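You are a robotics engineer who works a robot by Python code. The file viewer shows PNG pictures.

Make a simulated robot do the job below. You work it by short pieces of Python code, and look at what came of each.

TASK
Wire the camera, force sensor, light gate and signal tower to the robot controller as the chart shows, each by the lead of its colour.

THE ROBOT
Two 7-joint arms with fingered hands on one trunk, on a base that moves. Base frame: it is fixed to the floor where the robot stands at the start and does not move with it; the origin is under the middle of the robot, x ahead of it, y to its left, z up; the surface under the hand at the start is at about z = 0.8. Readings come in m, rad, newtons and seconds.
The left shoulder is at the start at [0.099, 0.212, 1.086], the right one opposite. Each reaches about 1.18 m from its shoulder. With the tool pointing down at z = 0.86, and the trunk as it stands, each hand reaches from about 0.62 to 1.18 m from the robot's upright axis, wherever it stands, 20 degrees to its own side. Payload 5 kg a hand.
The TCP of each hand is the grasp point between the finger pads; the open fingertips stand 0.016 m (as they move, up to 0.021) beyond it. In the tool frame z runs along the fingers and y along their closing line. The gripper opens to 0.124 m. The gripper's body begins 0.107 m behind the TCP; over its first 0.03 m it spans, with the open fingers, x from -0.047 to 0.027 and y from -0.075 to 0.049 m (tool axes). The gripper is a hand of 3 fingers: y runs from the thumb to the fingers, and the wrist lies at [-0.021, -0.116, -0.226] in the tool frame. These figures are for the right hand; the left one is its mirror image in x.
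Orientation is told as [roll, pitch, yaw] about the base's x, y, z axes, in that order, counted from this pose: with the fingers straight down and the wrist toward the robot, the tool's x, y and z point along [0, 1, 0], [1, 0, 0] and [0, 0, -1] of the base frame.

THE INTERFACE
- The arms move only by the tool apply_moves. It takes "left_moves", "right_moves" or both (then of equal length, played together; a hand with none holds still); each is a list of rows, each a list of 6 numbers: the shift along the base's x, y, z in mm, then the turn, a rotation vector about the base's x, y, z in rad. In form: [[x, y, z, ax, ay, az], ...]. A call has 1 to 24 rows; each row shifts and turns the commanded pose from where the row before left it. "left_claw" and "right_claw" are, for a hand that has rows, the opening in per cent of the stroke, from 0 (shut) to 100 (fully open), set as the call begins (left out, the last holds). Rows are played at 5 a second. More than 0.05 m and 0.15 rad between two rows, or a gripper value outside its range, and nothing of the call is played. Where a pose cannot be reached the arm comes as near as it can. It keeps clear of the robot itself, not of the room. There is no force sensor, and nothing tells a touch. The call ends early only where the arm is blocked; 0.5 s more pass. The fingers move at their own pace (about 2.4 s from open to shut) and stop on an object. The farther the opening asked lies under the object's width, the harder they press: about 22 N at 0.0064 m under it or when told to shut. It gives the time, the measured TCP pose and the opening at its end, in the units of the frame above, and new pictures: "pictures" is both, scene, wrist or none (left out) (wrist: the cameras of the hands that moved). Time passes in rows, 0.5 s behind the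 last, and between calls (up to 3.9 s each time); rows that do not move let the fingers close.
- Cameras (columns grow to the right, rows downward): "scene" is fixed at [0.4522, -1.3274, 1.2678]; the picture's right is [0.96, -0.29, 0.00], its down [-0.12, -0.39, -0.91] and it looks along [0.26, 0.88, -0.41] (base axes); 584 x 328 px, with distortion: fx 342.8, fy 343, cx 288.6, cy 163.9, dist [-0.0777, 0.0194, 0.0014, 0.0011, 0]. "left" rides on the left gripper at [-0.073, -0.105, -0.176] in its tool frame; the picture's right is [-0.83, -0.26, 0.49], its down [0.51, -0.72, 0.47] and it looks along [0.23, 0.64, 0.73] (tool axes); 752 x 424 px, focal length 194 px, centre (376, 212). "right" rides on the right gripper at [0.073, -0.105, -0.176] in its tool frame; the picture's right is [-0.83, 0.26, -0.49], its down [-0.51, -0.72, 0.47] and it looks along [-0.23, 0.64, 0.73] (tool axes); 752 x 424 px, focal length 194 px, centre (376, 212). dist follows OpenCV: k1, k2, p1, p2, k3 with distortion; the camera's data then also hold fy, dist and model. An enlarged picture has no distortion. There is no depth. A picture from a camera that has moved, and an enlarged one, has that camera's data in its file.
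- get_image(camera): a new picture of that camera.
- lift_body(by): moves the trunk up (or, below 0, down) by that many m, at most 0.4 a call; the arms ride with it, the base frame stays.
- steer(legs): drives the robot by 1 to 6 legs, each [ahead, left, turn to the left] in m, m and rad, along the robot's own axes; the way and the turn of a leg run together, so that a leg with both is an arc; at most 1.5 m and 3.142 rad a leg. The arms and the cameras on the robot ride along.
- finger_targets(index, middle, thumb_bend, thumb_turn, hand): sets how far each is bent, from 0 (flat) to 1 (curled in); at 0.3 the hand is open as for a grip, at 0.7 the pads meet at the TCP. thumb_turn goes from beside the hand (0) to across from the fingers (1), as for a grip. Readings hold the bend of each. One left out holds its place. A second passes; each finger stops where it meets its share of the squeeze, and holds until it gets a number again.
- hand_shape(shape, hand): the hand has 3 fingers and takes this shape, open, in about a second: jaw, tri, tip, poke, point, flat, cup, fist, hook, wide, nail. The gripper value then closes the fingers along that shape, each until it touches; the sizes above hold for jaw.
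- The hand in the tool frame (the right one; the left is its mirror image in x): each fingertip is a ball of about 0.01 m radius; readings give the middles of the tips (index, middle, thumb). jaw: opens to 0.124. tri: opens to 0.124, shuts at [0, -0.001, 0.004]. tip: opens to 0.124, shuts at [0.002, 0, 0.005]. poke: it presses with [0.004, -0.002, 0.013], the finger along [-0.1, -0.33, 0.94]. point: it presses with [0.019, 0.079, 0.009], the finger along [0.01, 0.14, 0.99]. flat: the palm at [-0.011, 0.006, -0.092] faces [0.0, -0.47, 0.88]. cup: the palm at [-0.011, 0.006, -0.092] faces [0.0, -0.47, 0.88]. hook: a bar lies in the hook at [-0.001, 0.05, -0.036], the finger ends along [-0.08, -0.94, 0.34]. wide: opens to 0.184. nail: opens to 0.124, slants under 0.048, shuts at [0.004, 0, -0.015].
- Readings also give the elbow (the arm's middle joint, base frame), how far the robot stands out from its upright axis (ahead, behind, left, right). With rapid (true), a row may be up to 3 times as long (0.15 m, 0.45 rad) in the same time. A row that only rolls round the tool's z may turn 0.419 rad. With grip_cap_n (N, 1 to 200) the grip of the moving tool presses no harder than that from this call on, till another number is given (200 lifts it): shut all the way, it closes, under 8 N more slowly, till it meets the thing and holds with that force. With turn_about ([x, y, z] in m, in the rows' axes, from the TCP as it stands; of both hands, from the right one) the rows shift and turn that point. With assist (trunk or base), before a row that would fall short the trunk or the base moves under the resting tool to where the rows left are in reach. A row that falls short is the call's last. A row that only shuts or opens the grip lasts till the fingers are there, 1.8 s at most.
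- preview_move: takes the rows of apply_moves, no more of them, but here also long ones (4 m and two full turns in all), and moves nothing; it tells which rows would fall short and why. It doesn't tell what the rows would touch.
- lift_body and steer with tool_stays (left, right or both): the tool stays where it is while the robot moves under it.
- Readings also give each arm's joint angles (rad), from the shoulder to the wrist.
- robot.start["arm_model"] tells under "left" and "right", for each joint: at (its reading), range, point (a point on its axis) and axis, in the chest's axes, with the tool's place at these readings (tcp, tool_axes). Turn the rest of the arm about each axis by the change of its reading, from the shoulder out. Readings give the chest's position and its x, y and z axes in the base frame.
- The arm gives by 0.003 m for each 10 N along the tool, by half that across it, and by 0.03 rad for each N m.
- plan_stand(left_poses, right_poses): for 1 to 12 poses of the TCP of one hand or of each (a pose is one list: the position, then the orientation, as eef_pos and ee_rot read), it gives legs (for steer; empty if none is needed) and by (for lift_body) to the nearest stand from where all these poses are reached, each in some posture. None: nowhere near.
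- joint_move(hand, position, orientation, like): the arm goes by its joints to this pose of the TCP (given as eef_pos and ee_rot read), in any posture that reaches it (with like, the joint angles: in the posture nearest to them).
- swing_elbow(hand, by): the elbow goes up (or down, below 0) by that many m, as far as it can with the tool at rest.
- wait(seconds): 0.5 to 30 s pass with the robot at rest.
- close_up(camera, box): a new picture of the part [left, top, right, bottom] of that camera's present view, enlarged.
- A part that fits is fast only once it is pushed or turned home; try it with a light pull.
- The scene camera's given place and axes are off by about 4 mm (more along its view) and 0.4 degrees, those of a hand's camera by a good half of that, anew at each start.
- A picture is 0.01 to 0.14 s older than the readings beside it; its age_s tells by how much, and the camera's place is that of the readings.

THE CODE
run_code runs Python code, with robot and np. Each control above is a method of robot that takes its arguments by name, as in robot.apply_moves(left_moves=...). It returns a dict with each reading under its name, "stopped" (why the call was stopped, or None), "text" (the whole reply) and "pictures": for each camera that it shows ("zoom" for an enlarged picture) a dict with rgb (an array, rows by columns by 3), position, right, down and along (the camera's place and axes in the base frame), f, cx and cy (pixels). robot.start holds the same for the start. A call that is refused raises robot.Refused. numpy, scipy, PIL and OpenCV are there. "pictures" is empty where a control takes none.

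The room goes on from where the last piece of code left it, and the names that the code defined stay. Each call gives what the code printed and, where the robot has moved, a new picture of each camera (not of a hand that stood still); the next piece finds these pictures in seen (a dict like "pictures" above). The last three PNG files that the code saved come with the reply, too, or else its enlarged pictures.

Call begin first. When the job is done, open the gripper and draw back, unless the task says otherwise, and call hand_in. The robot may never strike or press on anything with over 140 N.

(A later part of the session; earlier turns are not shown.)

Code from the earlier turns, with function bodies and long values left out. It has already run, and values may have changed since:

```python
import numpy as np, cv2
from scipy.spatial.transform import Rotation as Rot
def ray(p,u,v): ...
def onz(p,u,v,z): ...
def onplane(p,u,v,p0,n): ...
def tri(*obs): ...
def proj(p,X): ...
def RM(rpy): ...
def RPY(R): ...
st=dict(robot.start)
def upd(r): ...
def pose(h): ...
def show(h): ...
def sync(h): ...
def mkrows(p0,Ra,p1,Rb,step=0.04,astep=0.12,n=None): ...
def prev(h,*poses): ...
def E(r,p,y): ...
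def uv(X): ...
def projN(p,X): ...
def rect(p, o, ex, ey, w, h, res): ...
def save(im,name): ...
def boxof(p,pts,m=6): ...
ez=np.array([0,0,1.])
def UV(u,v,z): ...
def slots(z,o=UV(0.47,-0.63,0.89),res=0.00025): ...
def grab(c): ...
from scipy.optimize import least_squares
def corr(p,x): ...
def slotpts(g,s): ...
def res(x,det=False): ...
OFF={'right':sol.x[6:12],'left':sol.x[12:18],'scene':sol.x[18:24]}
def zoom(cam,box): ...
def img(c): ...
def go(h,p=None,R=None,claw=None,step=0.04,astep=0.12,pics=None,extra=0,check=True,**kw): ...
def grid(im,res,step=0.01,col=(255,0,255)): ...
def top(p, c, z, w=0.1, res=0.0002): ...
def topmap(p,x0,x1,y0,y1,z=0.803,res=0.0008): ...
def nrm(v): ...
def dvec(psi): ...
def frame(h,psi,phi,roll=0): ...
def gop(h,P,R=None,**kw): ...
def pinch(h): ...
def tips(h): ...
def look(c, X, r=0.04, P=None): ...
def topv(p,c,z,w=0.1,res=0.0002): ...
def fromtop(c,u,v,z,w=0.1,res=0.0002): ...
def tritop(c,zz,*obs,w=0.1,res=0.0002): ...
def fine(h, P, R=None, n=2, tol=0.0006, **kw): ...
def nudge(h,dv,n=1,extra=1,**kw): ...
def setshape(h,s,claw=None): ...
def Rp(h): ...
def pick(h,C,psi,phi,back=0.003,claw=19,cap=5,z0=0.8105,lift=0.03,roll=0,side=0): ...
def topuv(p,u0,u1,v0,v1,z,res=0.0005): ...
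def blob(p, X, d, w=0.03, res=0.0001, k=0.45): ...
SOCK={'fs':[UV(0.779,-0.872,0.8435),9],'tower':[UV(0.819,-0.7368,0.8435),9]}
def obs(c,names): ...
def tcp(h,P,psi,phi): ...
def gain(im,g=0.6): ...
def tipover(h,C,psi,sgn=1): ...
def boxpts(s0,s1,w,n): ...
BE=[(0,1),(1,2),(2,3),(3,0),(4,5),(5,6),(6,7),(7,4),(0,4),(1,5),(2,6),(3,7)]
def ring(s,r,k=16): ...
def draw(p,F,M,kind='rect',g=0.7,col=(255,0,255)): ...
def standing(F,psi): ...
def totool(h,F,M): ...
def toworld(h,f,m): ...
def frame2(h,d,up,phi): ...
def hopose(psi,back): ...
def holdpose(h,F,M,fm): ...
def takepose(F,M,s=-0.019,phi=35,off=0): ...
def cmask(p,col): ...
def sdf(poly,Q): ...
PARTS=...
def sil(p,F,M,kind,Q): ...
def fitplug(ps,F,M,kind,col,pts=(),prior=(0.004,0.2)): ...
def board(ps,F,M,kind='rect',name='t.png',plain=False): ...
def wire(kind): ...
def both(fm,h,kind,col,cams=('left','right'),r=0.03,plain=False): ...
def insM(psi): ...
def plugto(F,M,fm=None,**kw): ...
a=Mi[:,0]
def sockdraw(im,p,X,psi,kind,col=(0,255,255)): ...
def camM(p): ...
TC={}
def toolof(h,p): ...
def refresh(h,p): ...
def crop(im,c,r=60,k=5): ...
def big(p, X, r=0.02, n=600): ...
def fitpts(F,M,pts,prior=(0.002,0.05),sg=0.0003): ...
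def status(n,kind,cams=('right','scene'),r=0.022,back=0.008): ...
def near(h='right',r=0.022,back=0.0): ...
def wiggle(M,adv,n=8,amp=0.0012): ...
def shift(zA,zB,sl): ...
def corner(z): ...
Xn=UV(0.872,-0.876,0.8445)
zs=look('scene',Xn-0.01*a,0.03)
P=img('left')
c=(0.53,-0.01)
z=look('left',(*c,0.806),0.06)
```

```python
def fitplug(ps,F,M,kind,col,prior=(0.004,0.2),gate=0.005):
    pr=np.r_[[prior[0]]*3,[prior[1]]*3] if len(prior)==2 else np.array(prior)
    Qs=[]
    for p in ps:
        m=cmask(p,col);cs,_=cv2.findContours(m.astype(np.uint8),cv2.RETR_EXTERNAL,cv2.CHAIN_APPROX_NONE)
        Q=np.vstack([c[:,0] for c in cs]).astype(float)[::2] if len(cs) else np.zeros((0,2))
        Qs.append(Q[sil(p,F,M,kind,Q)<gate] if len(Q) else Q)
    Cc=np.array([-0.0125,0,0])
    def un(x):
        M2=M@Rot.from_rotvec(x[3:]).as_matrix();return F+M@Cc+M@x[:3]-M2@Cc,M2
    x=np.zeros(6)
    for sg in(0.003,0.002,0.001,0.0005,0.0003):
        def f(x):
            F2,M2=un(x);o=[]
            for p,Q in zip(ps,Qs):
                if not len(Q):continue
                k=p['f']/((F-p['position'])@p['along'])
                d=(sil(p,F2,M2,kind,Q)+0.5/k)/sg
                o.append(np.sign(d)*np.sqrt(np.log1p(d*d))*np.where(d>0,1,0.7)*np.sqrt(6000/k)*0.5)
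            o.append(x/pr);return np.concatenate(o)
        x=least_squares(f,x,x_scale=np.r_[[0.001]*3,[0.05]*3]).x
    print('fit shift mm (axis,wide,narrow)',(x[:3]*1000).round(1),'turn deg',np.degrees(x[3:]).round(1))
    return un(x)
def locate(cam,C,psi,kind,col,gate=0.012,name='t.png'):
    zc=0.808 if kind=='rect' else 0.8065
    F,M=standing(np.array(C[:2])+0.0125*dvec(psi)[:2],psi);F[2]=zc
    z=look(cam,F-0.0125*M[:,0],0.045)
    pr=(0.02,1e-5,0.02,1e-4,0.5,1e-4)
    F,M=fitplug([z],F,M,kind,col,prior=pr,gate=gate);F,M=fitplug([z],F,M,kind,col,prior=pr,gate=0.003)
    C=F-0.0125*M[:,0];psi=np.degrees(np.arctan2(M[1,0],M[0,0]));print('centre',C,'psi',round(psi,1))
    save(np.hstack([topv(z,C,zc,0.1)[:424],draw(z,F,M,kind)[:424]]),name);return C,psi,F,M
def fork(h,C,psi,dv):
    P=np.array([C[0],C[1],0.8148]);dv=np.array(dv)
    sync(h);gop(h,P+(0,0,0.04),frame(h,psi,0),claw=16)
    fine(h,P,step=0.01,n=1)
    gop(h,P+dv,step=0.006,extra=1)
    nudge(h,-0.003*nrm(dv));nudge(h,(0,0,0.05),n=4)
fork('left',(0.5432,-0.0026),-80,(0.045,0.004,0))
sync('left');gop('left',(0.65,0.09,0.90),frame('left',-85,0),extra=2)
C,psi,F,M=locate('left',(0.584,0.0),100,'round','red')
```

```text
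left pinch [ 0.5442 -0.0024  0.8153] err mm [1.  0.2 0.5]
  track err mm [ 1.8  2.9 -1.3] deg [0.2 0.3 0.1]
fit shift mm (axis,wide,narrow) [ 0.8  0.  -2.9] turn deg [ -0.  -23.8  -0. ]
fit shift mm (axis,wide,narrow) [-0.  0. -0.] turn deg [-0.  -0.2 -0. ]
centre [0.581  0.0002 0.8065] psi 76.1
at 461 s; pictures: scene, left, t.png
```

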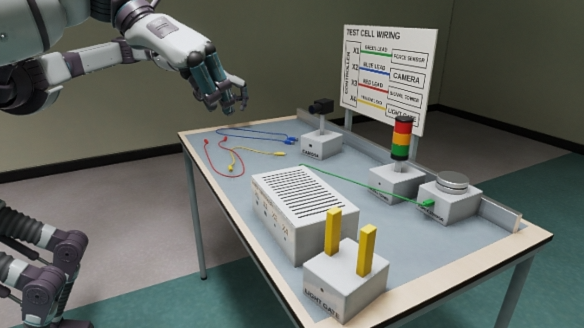

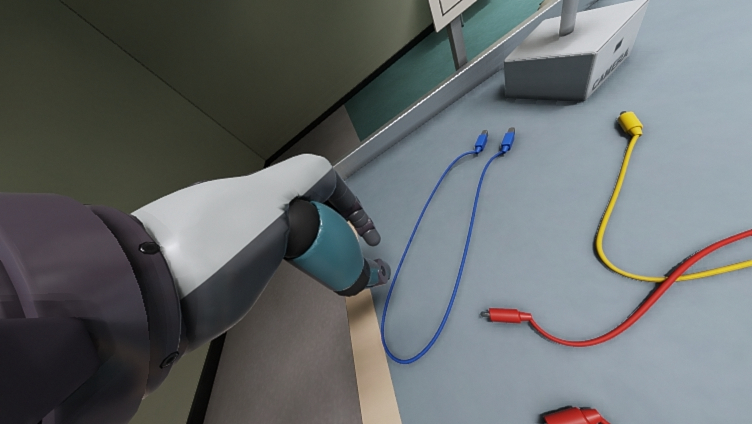

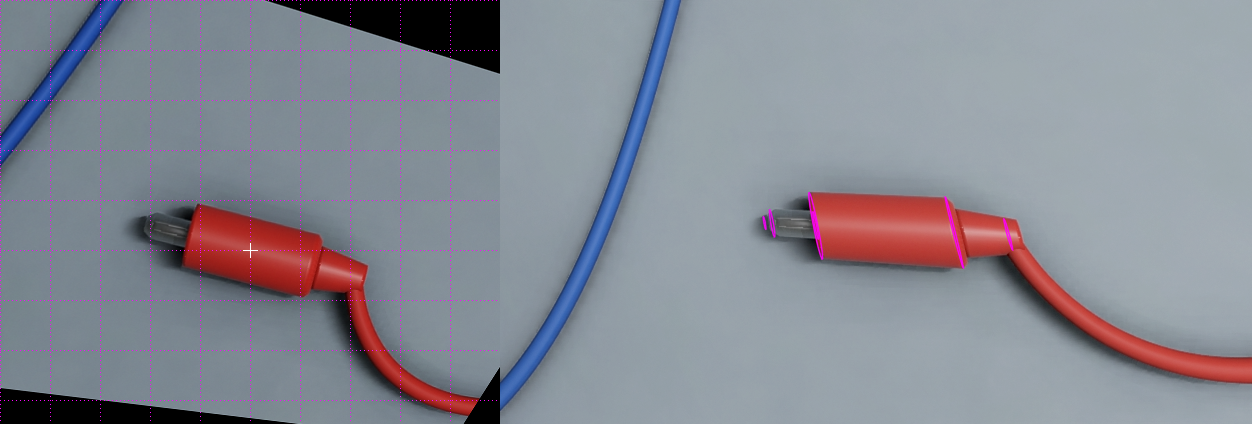

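```python
PARTS['round']=[(np.vstack([ring(0,.0065,24)[:-1],ring(-.026,.0065,24)[:-1]]),0),(np.vstack([ring(-.026,.0042)[:-1],ring(-.036,.0028)[:-1]]),0)]
def wire(kind):
    L=[]
    if kind=='rect':
        for B in(boxpts(0,-.025,.008,.0055),boxpts(.011,0,.006,.00375)): L+=[B[list(e)] for e in BE]
        L+=[boxpts(.013,0,.0042,.002)[[0,1,2,3,0]],ring(-.034,.0028)]
    else:
        L+=[ring(0,.0065),ring(-.026,.0065),ring(0,.0027),ring(.0085,.0027),ring(.010,.0013),ring(-.036,.0028)]
    return L
setshape('left','nail',19)
pick('left',C,psi+180,0,back=0,lift=0.03)
z=look('left',pinch('left'),0.04)
assert st['left_gripper_width']>0.003
nudge('left',(0,0,0),extra=1,left_claw=0,grip_cap_n=10)
sync('left');gop('left',(0.64,-0.12,0.90),step=0.02)
gop('left',(0.72,-0.40,0.88),frame('left',-140,0),step=0.02,astep=0.08)
gop('left',(0.73,-0.41,0.835),step=0.012,extra=1);print(st['left_gripper_width'])
zs=look('scene',(0.66,-0.28,0.81),0.15)
```

```text
left pinch [ 0.5819 -0.0002  0.8234] err mm [ 0.9 -0.4 -1.1]
[ 0.5813 -0.0001  0.8118] [0.8108 0.8132]
0 [ 0.5807 -0.0004  0.8116] [0.8106 0.813 ]
1 [0.581  0.001  0.8104] [0.8094 0.8118]
2 [0.5815 0.0002 0.8097] [0.8097 0.811 ]
shut [ 0.5807 -0.0009  0.8087] 0.0092 [-0.0063, 0.0125, -0.015] [-0.0027, -0.0165, -0.0169]
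lifted [ 0.5822 -0.0012  0.8395] 0.0089 [-0.0063, 0.0125, -0.015] [-0.0027, -0.0165, -0.0169]
  track err mm [-2.1  2.6 -0.2] deg [-0.   0.2 -0. ]
  track err mm [-0.8  3.6  0.2] deg [0.5 0.1 0.3]
  track err mm [-2.2  2.4 -0.4] deg [0.4 0.1 0.4]
0.0045
at 481 s; pictures: scene, left, 707_zoom.png, 715_zoom.png
```

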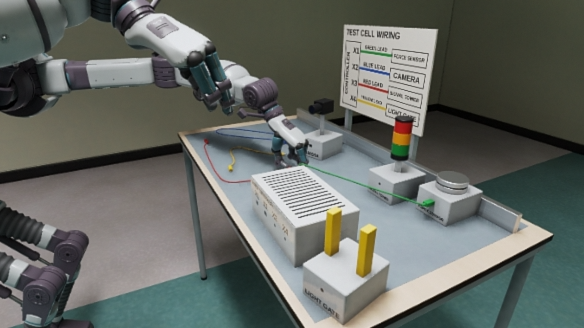

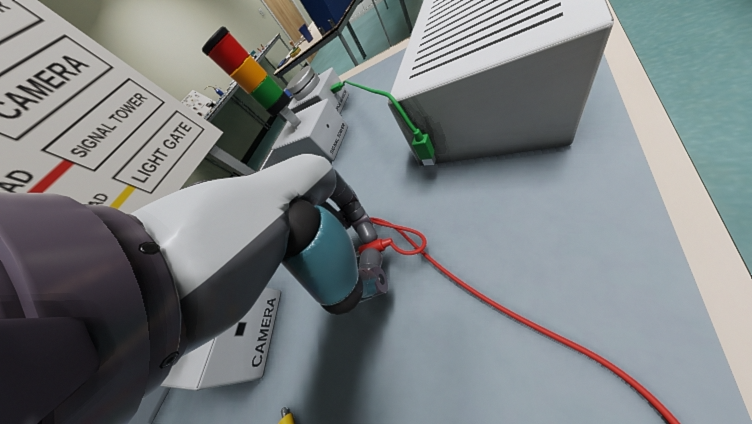

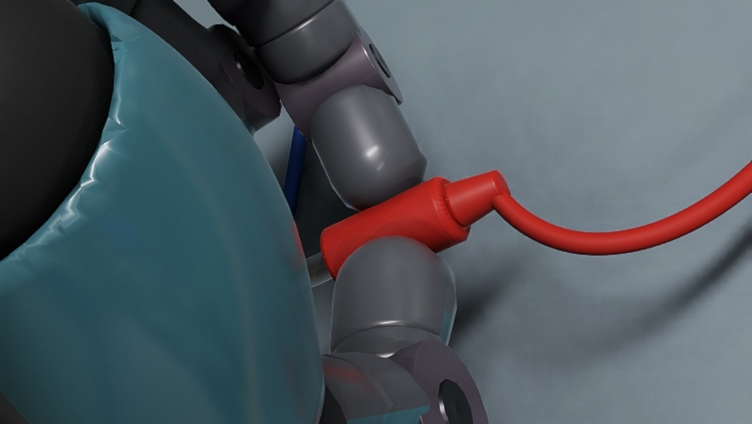

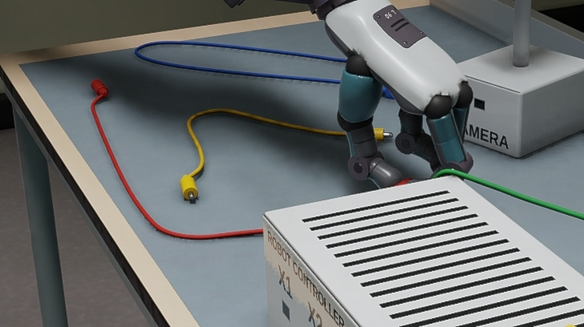

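```python
sync('left');gop('left',(0.73,-0.41,1.05),step=0.02,extra=3)
zs=look('scene',(0.66,-0.33,0.9),0.17)
```

```text
at 484 s; pictures: scene, left, 719_zoom.png
```

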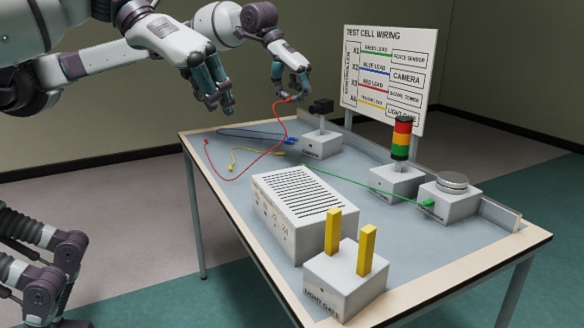

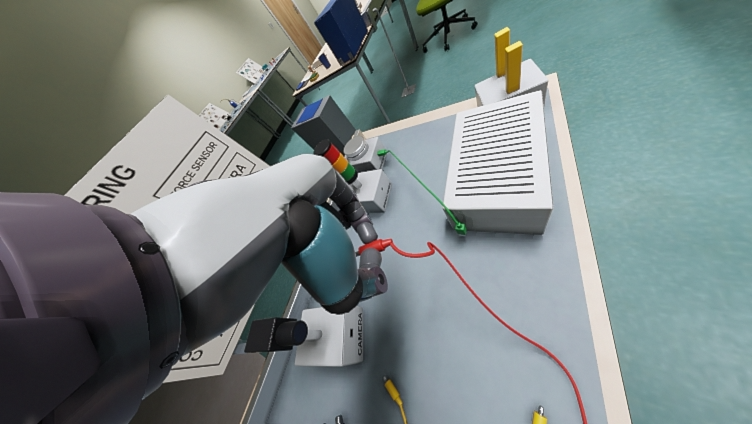

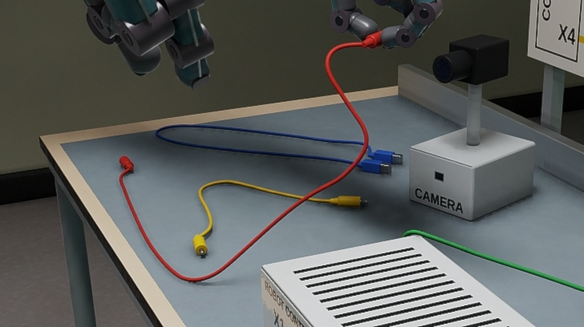

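```python
prev('left',tcp('left',(0.82,-0.47,0.90),-135,0),tcp('left',(0.83,-0.47,0.812),-135,0))
gop('left',(0.80,-0.47,0.93),frame('left',-135,0),step=0.015)
gop('left',(0.825,-0.47,0.84),step=0.012)
fine('left',np.array((0.825,-0.47,0.8125)),step=0.006,n=1)
zs=look('scene',(0.7,-0.42,0.85),0.17)
```

```text
left hand would fall short: row 1, 2 (row 1: the arm is stretched; short by 0.014 m and 0.0 rad; the last pose is in reach with the trunk moved by -0.1 m; with assist the robot looks for a place from which the rows are in reach)
left fingertips at the last pose, as now bent (base frame): [[0.839, -0.479, 0.811], [0.841, -0.456, 0.868], [0.822, -0.459, 0.814]]
Traceback (most recent call last):
  File "code83", line 4, in <module>
    gop('left',(0.825,-0.47,0.84),step=0.012)
    ~~~^^^^^^^^^^^^^^^^^^^^^^^^^^^^^^^^^^^^^^
  File "code20", line 13, in gop
    return go(h,np.array(P)-R@CP[h],R,**kw)
  File "code17", line 8, in go
    if 'every row is in reach' not in t: raise RuntimeError(t)
                                         ^^^^^^^^^^^^^^^^^^^^^
RuntimeError: left hand would fall short: row 4, 5, 6 (row 4: the arm is stretched; short by 0.013 m and 0.0 rad; the last pose is in reach with the trunk moved by -0.05 m; with assist the robot looks for a place from which the rows are in reach)
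left fingertips at the last pose, as now bent (base frame): [[0.833, -0.479, 0.839], [0.836, -0.455, 0.896], [0.817, -0.458, 0.842]]
at 487 s; pictures: scene, left
```

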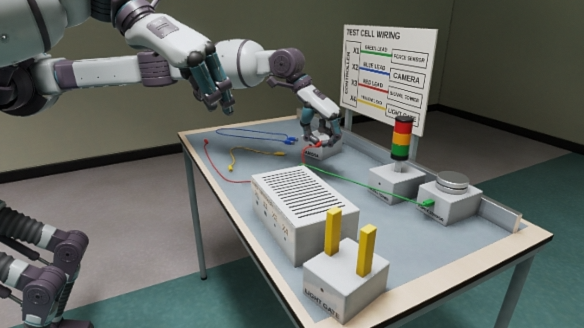

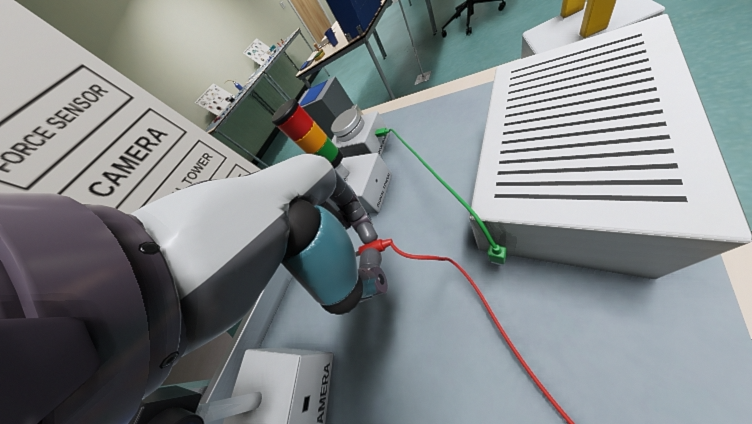

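```python
r=upd(robot.steer(legs=[[0.21,0.0,0.0]],tool_stays='left'));print(st['robot x, y, heading'])
sync('left');sync('right');show('left');show('right')
gop('left',(0.825,-0.47,0.84),frame('left',-135,0),step=0.012)
fine('left',np.array((0.825,-0.47,0.8125)),step=0.006,n=1)
zs=look('scene',(0.7,-0.42,0.85),0.17)
```

```text
[-0.0053, -0.1905, -0.15]
left pos [ 0.8016 -0.4685  0.9166] rpy deg [ -0.3  -0.2 -42.2] w 0.0047 q [2.386, 0.311, -1.716, 1.517, 1.332, -0.976, 0.749]
right pos [ 0.705  -0.7668  1.1227] rpy deg [ 25.3  -1.9 -65.4] w 0.0306 q [-0.173, 1.941, 1.122, 1.85, 1.192, -1.395, 1.745]
left pinch [ 0.825  -0.4679  0.8131] err mm [0.  2.1 0.6]
at 495 s; pictures: scene, right, left, 732_zoom.png
```

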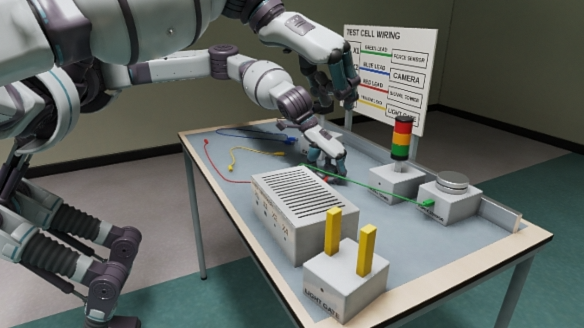

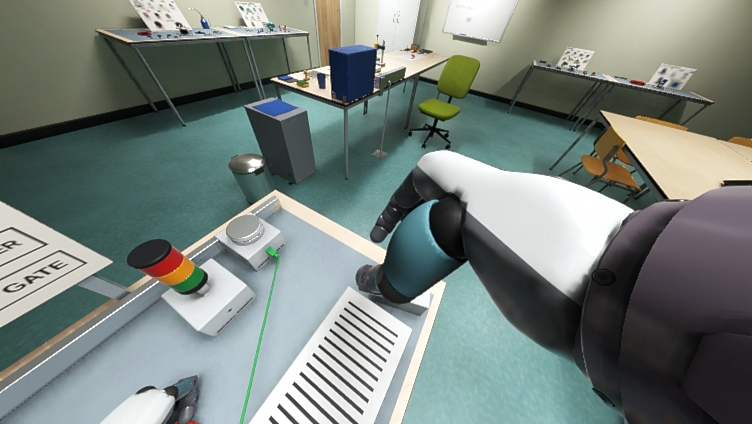

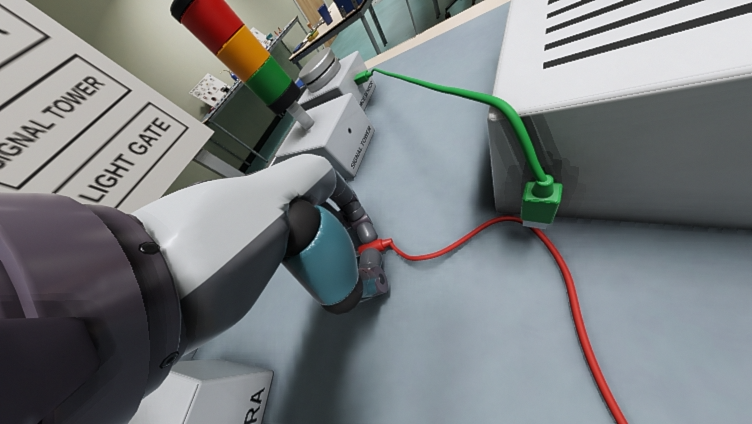

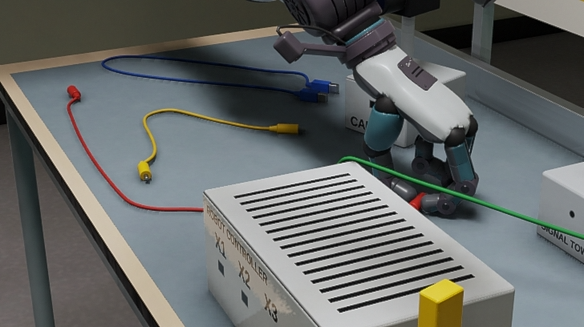

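```python
nudge('left',(0,0,0),extra=3,left_claw=19)
nudge('left',(0,0,0.08),n=5)
sync('left');gop('left',(0.79,-0.38,0.94),frame('left',-80,0),extra=2)
C,psi,F,M=locate('left',(0.825,-0.468),45,'round','red',gate=0.02)
```

```text
fit shift mm (axis,wide,narrow) [-0.2  0.  -3.8] turn deg [ -0.  -18.3   0. ]
fit shift mm (axis,wide,narrow) [ 0. -0.  0.] turn deg [-0.   0.3  0. ]
centre [ 0.8222 -0.4655  0.8065] psi 27.0
at 501 s; pictures: scene, left, t.png
```

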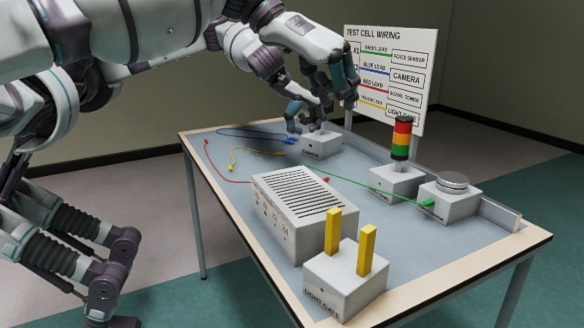

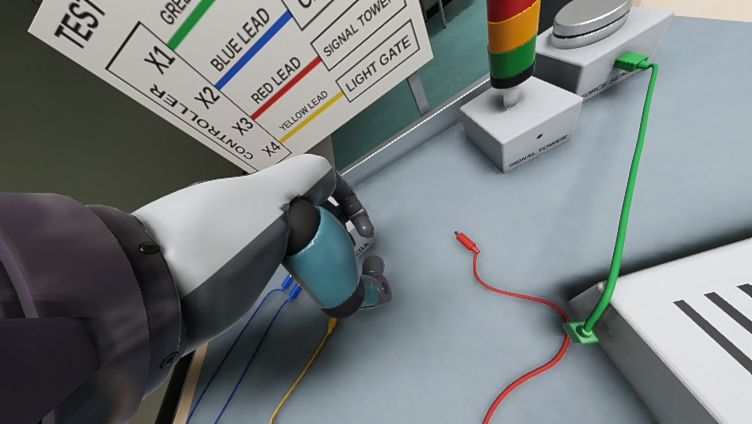

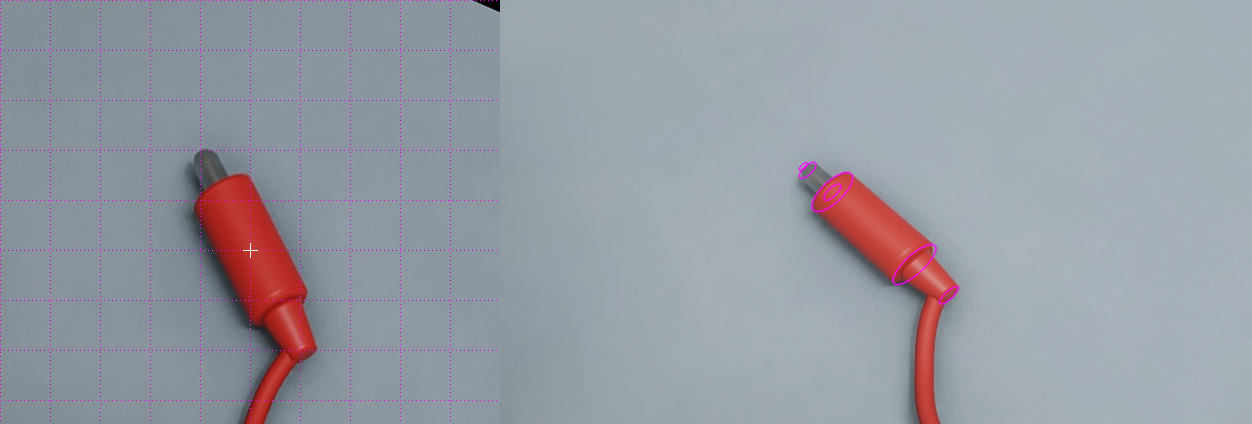

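```python
sync('left');gop('left',(0.74,-0.30,1.06),frame('left',-80,0));gop('left',(0.70,0.0,1.10),frame('left',-100,0))
setshape('right','nail',19)
sync('right');gop('right',(0.80,-0.48,1.0),frame('right',psi,24))
pick('right',C,psi,24,back=0.0045,lift=0)
inB=totool('right',F,M)
nudge('right',(0,0,0.03),n=4);print(st['right_gripper_width'])
nudge('right',(0,0,0),extra=3,right_claw=0,grip_cap_n=20);print(st['right_gripper_width'],st['right_fingertips'])
refresh('right',img('right'))
F2,M2,ps=both(inB,'right','round','red',('right','scene'),plain=True)
```

```text
track err mm [-0.4  2.3  3. ] deg [ 0.1 -0.1  0.1]
  track err mm [ 1.7 -1.9 -4.1] deg [-0.   0.2 -0.1]
right pinch [ 0.8184 -0.4674  0.8229] err mm [ 0.3  0.1 -1.6]
[ 0.8172 -0.4678  0.8139] [0.8143 0.8158]
0 [ 0.8169 -0.4661  0.8125] [0.8129 0.8144]
1 [ 0.8183 -0.4685  0.8118] [0.8122 0.8137]
2 [ 0.817  -0.4664  0.8101] [0.8105 0.812 ]
shut [ 0.8168 -0.4663  0.8098] 0.0075 [0.0063, 0.0119, -0.0137] [0.0025, -0.0157, -0.0173]
0.0069
0.0062 [[0.0062, 0.0108, -0.015], [-0.0119, -0.0027, -0.0717], [0.0028, -0.0157, -0.0168]]
fit shift mm (axis,wide,narrow) [-0.  -3.7 -6.5] turn deg [-0.2 -0.1 -2.7]
at 523 s; pictures: scene, right, left, t.png
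```

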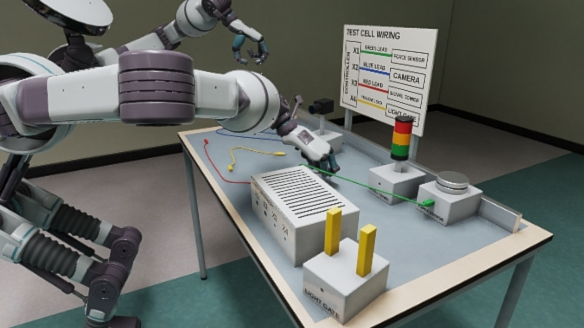

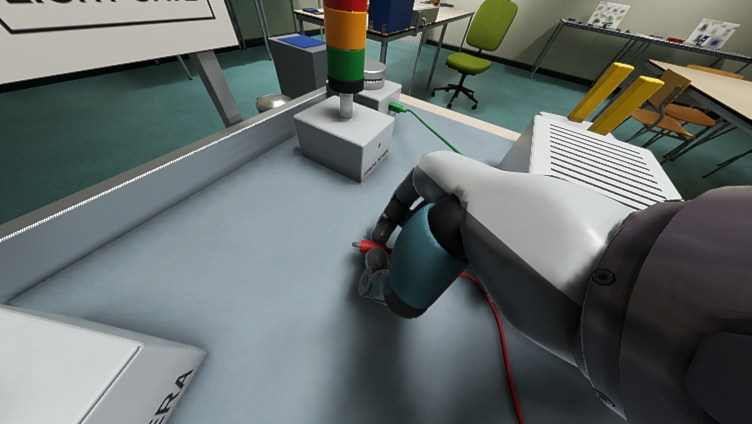

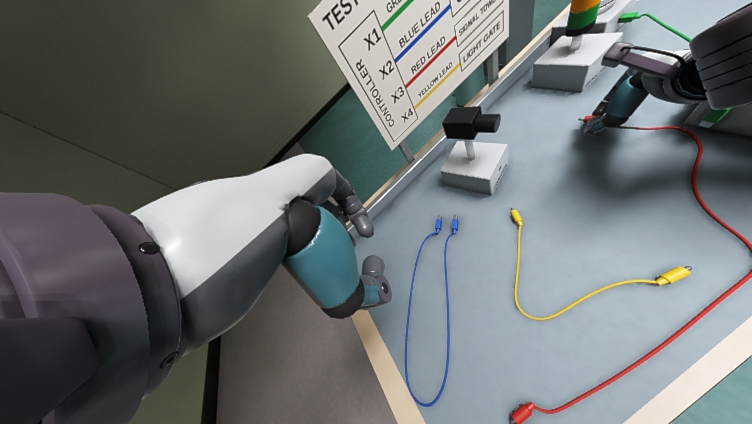

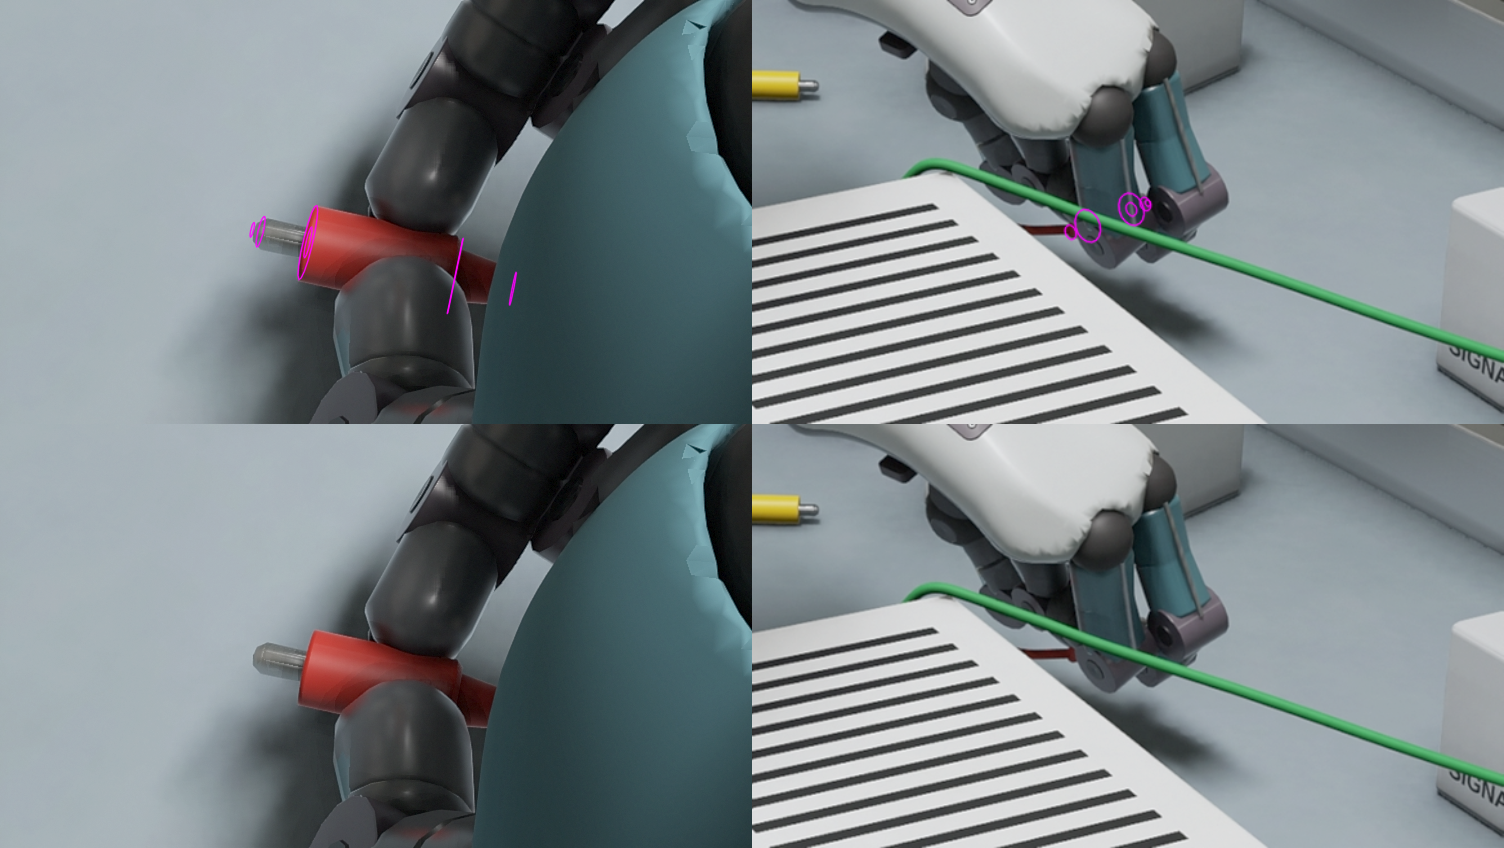

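```python
LOG={'left':[],'right':[]}
def logtc(h):
    r=upd(robot.apply_moves(**{h+'_moves':[[0.]*6]*2},pictures='wrist'))
    p=corr(r['pictures'][h],OFF[h]);q,R=pose(h);LOG[h].append((R.T@(p['position']-q),R.T@camM(p)));return p
fB0=inB
sync('right');logtc('right')
gop('right',(0.81,-0.46,0.90),step=0.02);logtc('right')
gop('right',(0.80,-0.45,0.95),frame('right',70,24),astep=0.08);logtc('right')
sync('left');logtc('left');gop('left',(0.80,-0.05,1.08),frame('left',-100,0));logtc('left');gop('left',(0.92,-0.12,1.05),frame('left',-105,0));logtc('left')
for h in LOG:
    print(h,TC[h][0]);
    for t,M_ in LOG[h]: print('   ',t,Rot.from_matrix(TC[h][1].T@M_).as_rotvec())
print(robot.get_image(camera='right').keys())
```

```text
track err mm [-1.9  3.6 -1.4] deg [ 0.1 -0.1 -0.1]
  track err mm [ 0.6  4.1 -2.7] deg [-0.1  0.2  0.1]
left [-0.076  -0.106  -0.1774]
    [-0.074  -0.1071 -0.1755] [ 0.0013  0.0007 -0.0008]
    [-0.0741 -0.1067 -0.1753] [ 0.0021  0.0019 -0.0002]
    [-0.0737 -0.107  -0.176 ] [0.0009 0.     0.    ]
right [ 0.0677 -0.1045 -0.1718]
    [ 0.069  -0.1013 -0.1727] [ 0.0007  0.0013 -0.0042]
    [ 0.0694 -0.1006 -0.172 ] [ 0.0011  0.0037 -0.0011]
    [ 0.0692 -0.1003 -0.1718] [-0.0003  0.0016 -0.0021]
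dict_keys(['stopped', 'text', 'taken', 'pictures'])
at 535 s; pictures: scene, right, left
```

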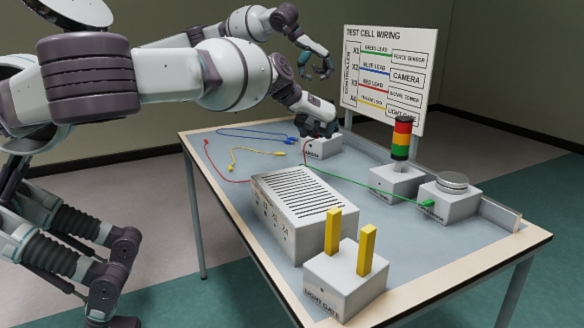

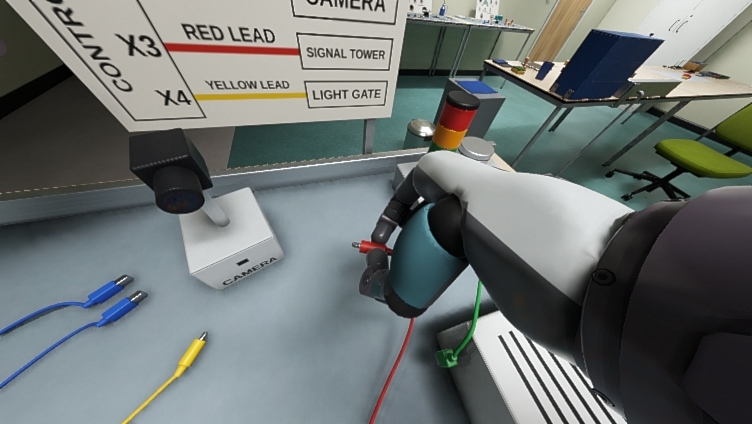

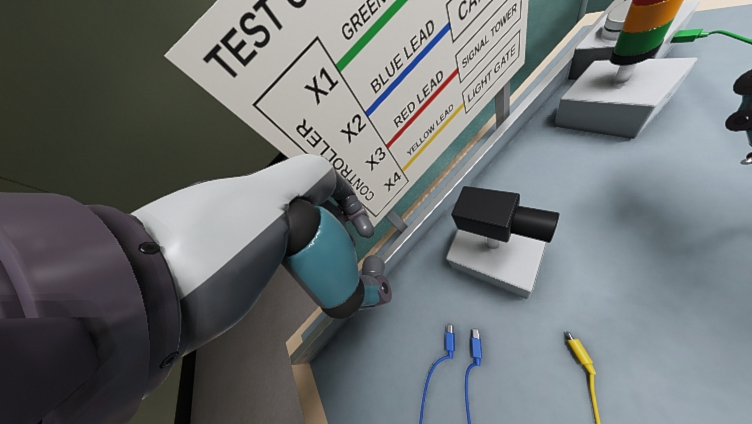

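```python
for h in LOG: TC[h]=(np.mean([t for t,_ in LOG[h]],0),Rot.from_matrix([m for _,m in LOG[h]]).mean().as_matrix())
sync('left');gop('left',(0.88,-0.20,1.08),frame('left',-150,0),extra=2)
refresh('right',img('right'))
F2,M2,ps=both(fB0,'right','round','red',('right','left'),plain=True)
print((tips('right')[[0,2]]-F2)@M2*1000)
```

```text
fit shift mm (axis,wide,narrow) [ 0.6 -0.6 -2.8] turn deg [3.5 0.2 2.9]
[[-15.7142   4.1385  11.8955]
 [-18.8955   4.9096 -14.8913]]
at 537 s; pictures: scene, left, t.png
```

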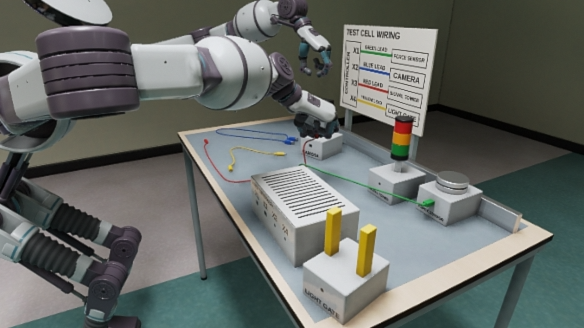

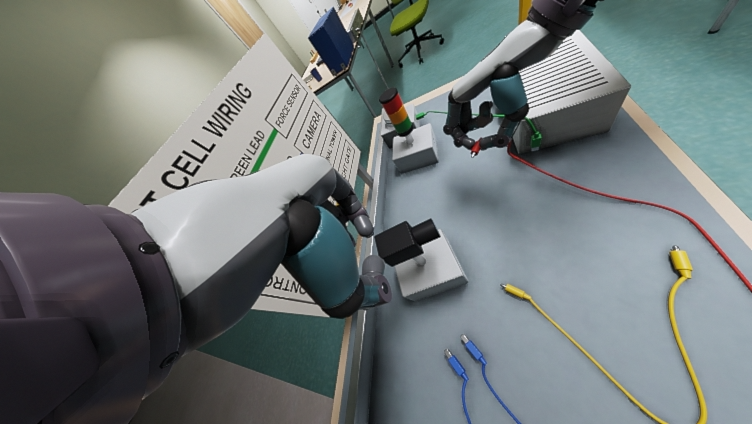

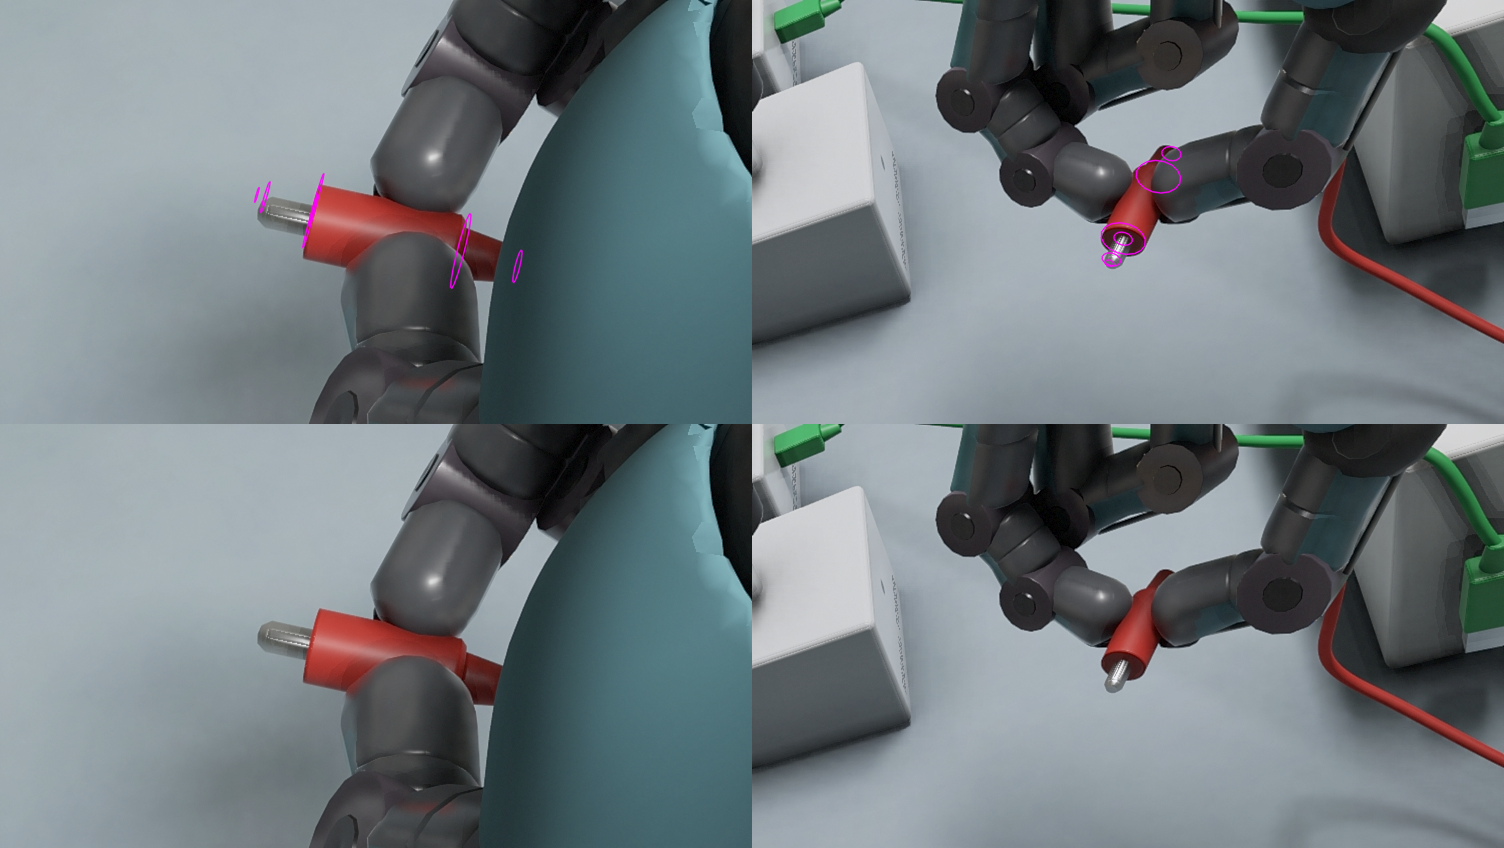

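```python
pts=[(ps[0],257,212,(10,0,0)),(ps[0],311,221,(0,0,0)),(ps[0],458,250,(-26,0,0)),(ps[1],362,263,(9.5,0,0)),(ps[1],371,243,(0,0,0)),(ps[1],412,154,(-35,0,0))]
F3,M3=fitpts(F2,M2,pts,prior=(0.005,0.2))
print((tips('right')[[0,2]]-F3)@M3*1000)
board(ps,F3,M3,'round')
def roundM(h,M):
    # columns axis, right, down, with 'down' as the hand was upright
    a_=M[:,0];y=pose(h)[1][:,1];w=nrm(y-a_*(y@a_));return np.array([a_,w,np.cross(a_,w)]).T
inB=totool('right',F3,roundM('right',M3));print(inB)
```

```text
shift [-0.3 -1.8 -0.6] turn [ 0.   3.3 -2.8] res mm [-0.3 -0.8  0.3 -0.4  0.6 -0.4  0.3  1.   0.9 -0.3  0.3  0.4]
[[-16.3833   5.1509  11.5342]
 [-18.0385   5.8028 -15.3932]]
(array([ 0.0183, -0.0028, -0.0031]), array([[ 0.9085,  0.1091, -0.4035],
       [-0.1192,  0.9929,  0.    ],
       [ 0.4006,  0.0481,  0.915 ]]))
at 537 s; pictures: t.png
```

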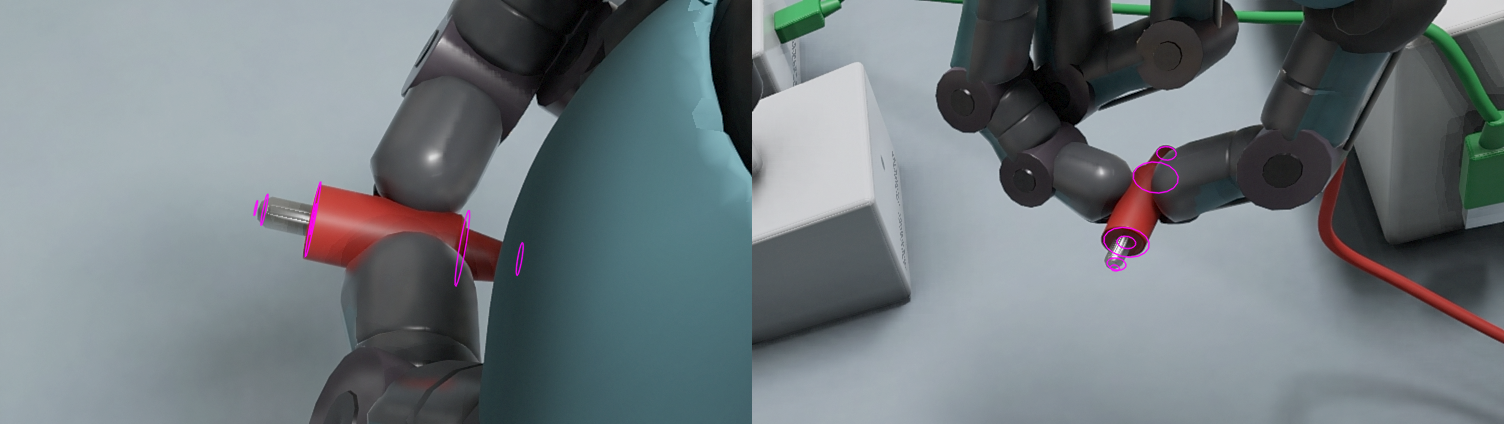

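```python
Xs,psi=SOCK['tower'];Mi=insM(psi);a=Mi[:,0]
sync('right')
plugto(Xs-0.045*a+Mi@np.array([0,-0.04,-0.07]),Mi,step=0.02,astep=0.08)
plugto(Xs-0.022*a+Mi@np.array([0,-0.01,-0.02]),Mi,step=0.012)
sync('right');plugto(Xs-0.017*a,Mi,step=0.008,extra=4)
ps,bp,e=status('tower','round',('right','left','scene'))
```

```text
tip-socket mm (along,right,down) [-6.  -0.1 -1.9] turn deg [-0.2  0.1 -0.1] w 0.004
at 544 s; pictures: scene, right, t.png
```

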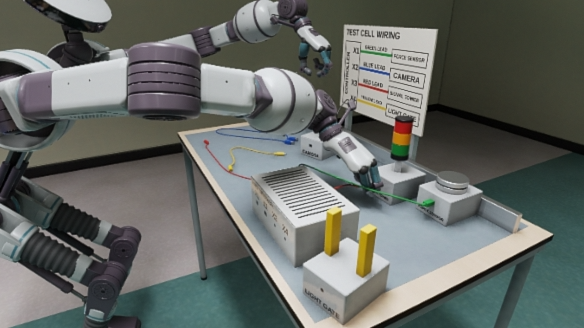

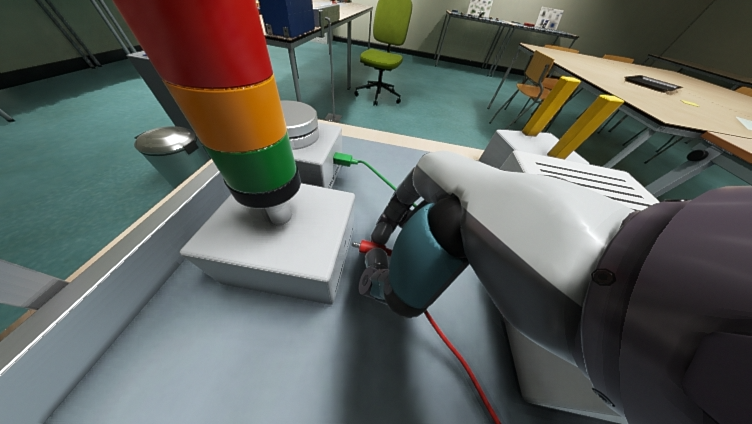

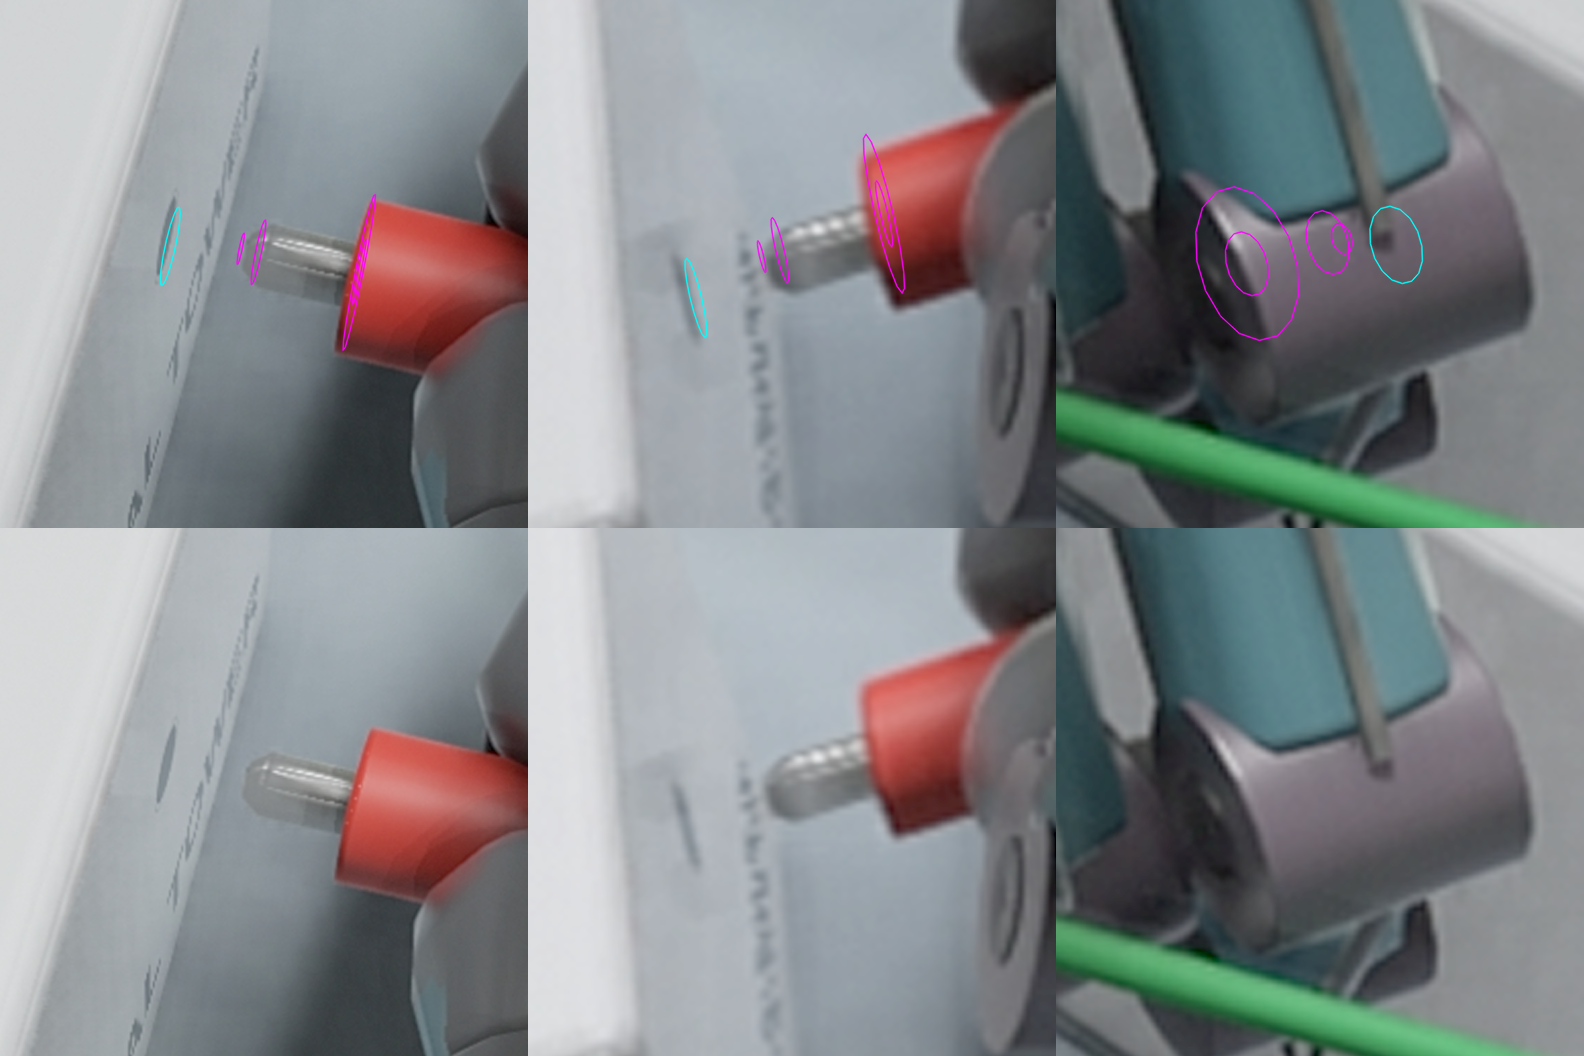

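```python
def rel(n,obs_,e0,sp=0.001,sg=0.0003):
    X,psi=SOCK[n];Mi=insM(psi)
    def f(d,pr):
        return np.concatenate([((proj(p,X+Mi@d)-proj(p,X))-(np.array(t)-np.array(s)))/(p['f']/((X-p['position'])@p['along']))/sg for p,s,t in obs_]+[(d-e0)/pr])
    d0=least_squares(f,e0,args=(0.1,),x_scale=0.001).x;d=least_squares(f,e0,args=(sp,),x_scale=0.001).x
    print('pictures only',(d0*1000).round(1),'with model',(d*1000).round(1));return d
d=rel('tower',[(bp[0],(166,236),(244,252)),(bp[1],(160,298),(239,266))],e)
nudge('right',Mi@(np.array([-0.002,0,0])-d),n=2,extra=4)
ps,bp,e=status('tower','round',('right','left'),r=0.016,back=0.004)
```

```text
pictures only [-6.8 -0.6 -1. ] with model [-6.7 -0.7 -1.1]
tip-socket mm (along,right,down) [-2.2  1.8 -1.1] turn deg [-0.2  0.1 -0.1] w 0.004
at 545 s; pictures: scene, right, t.png
```

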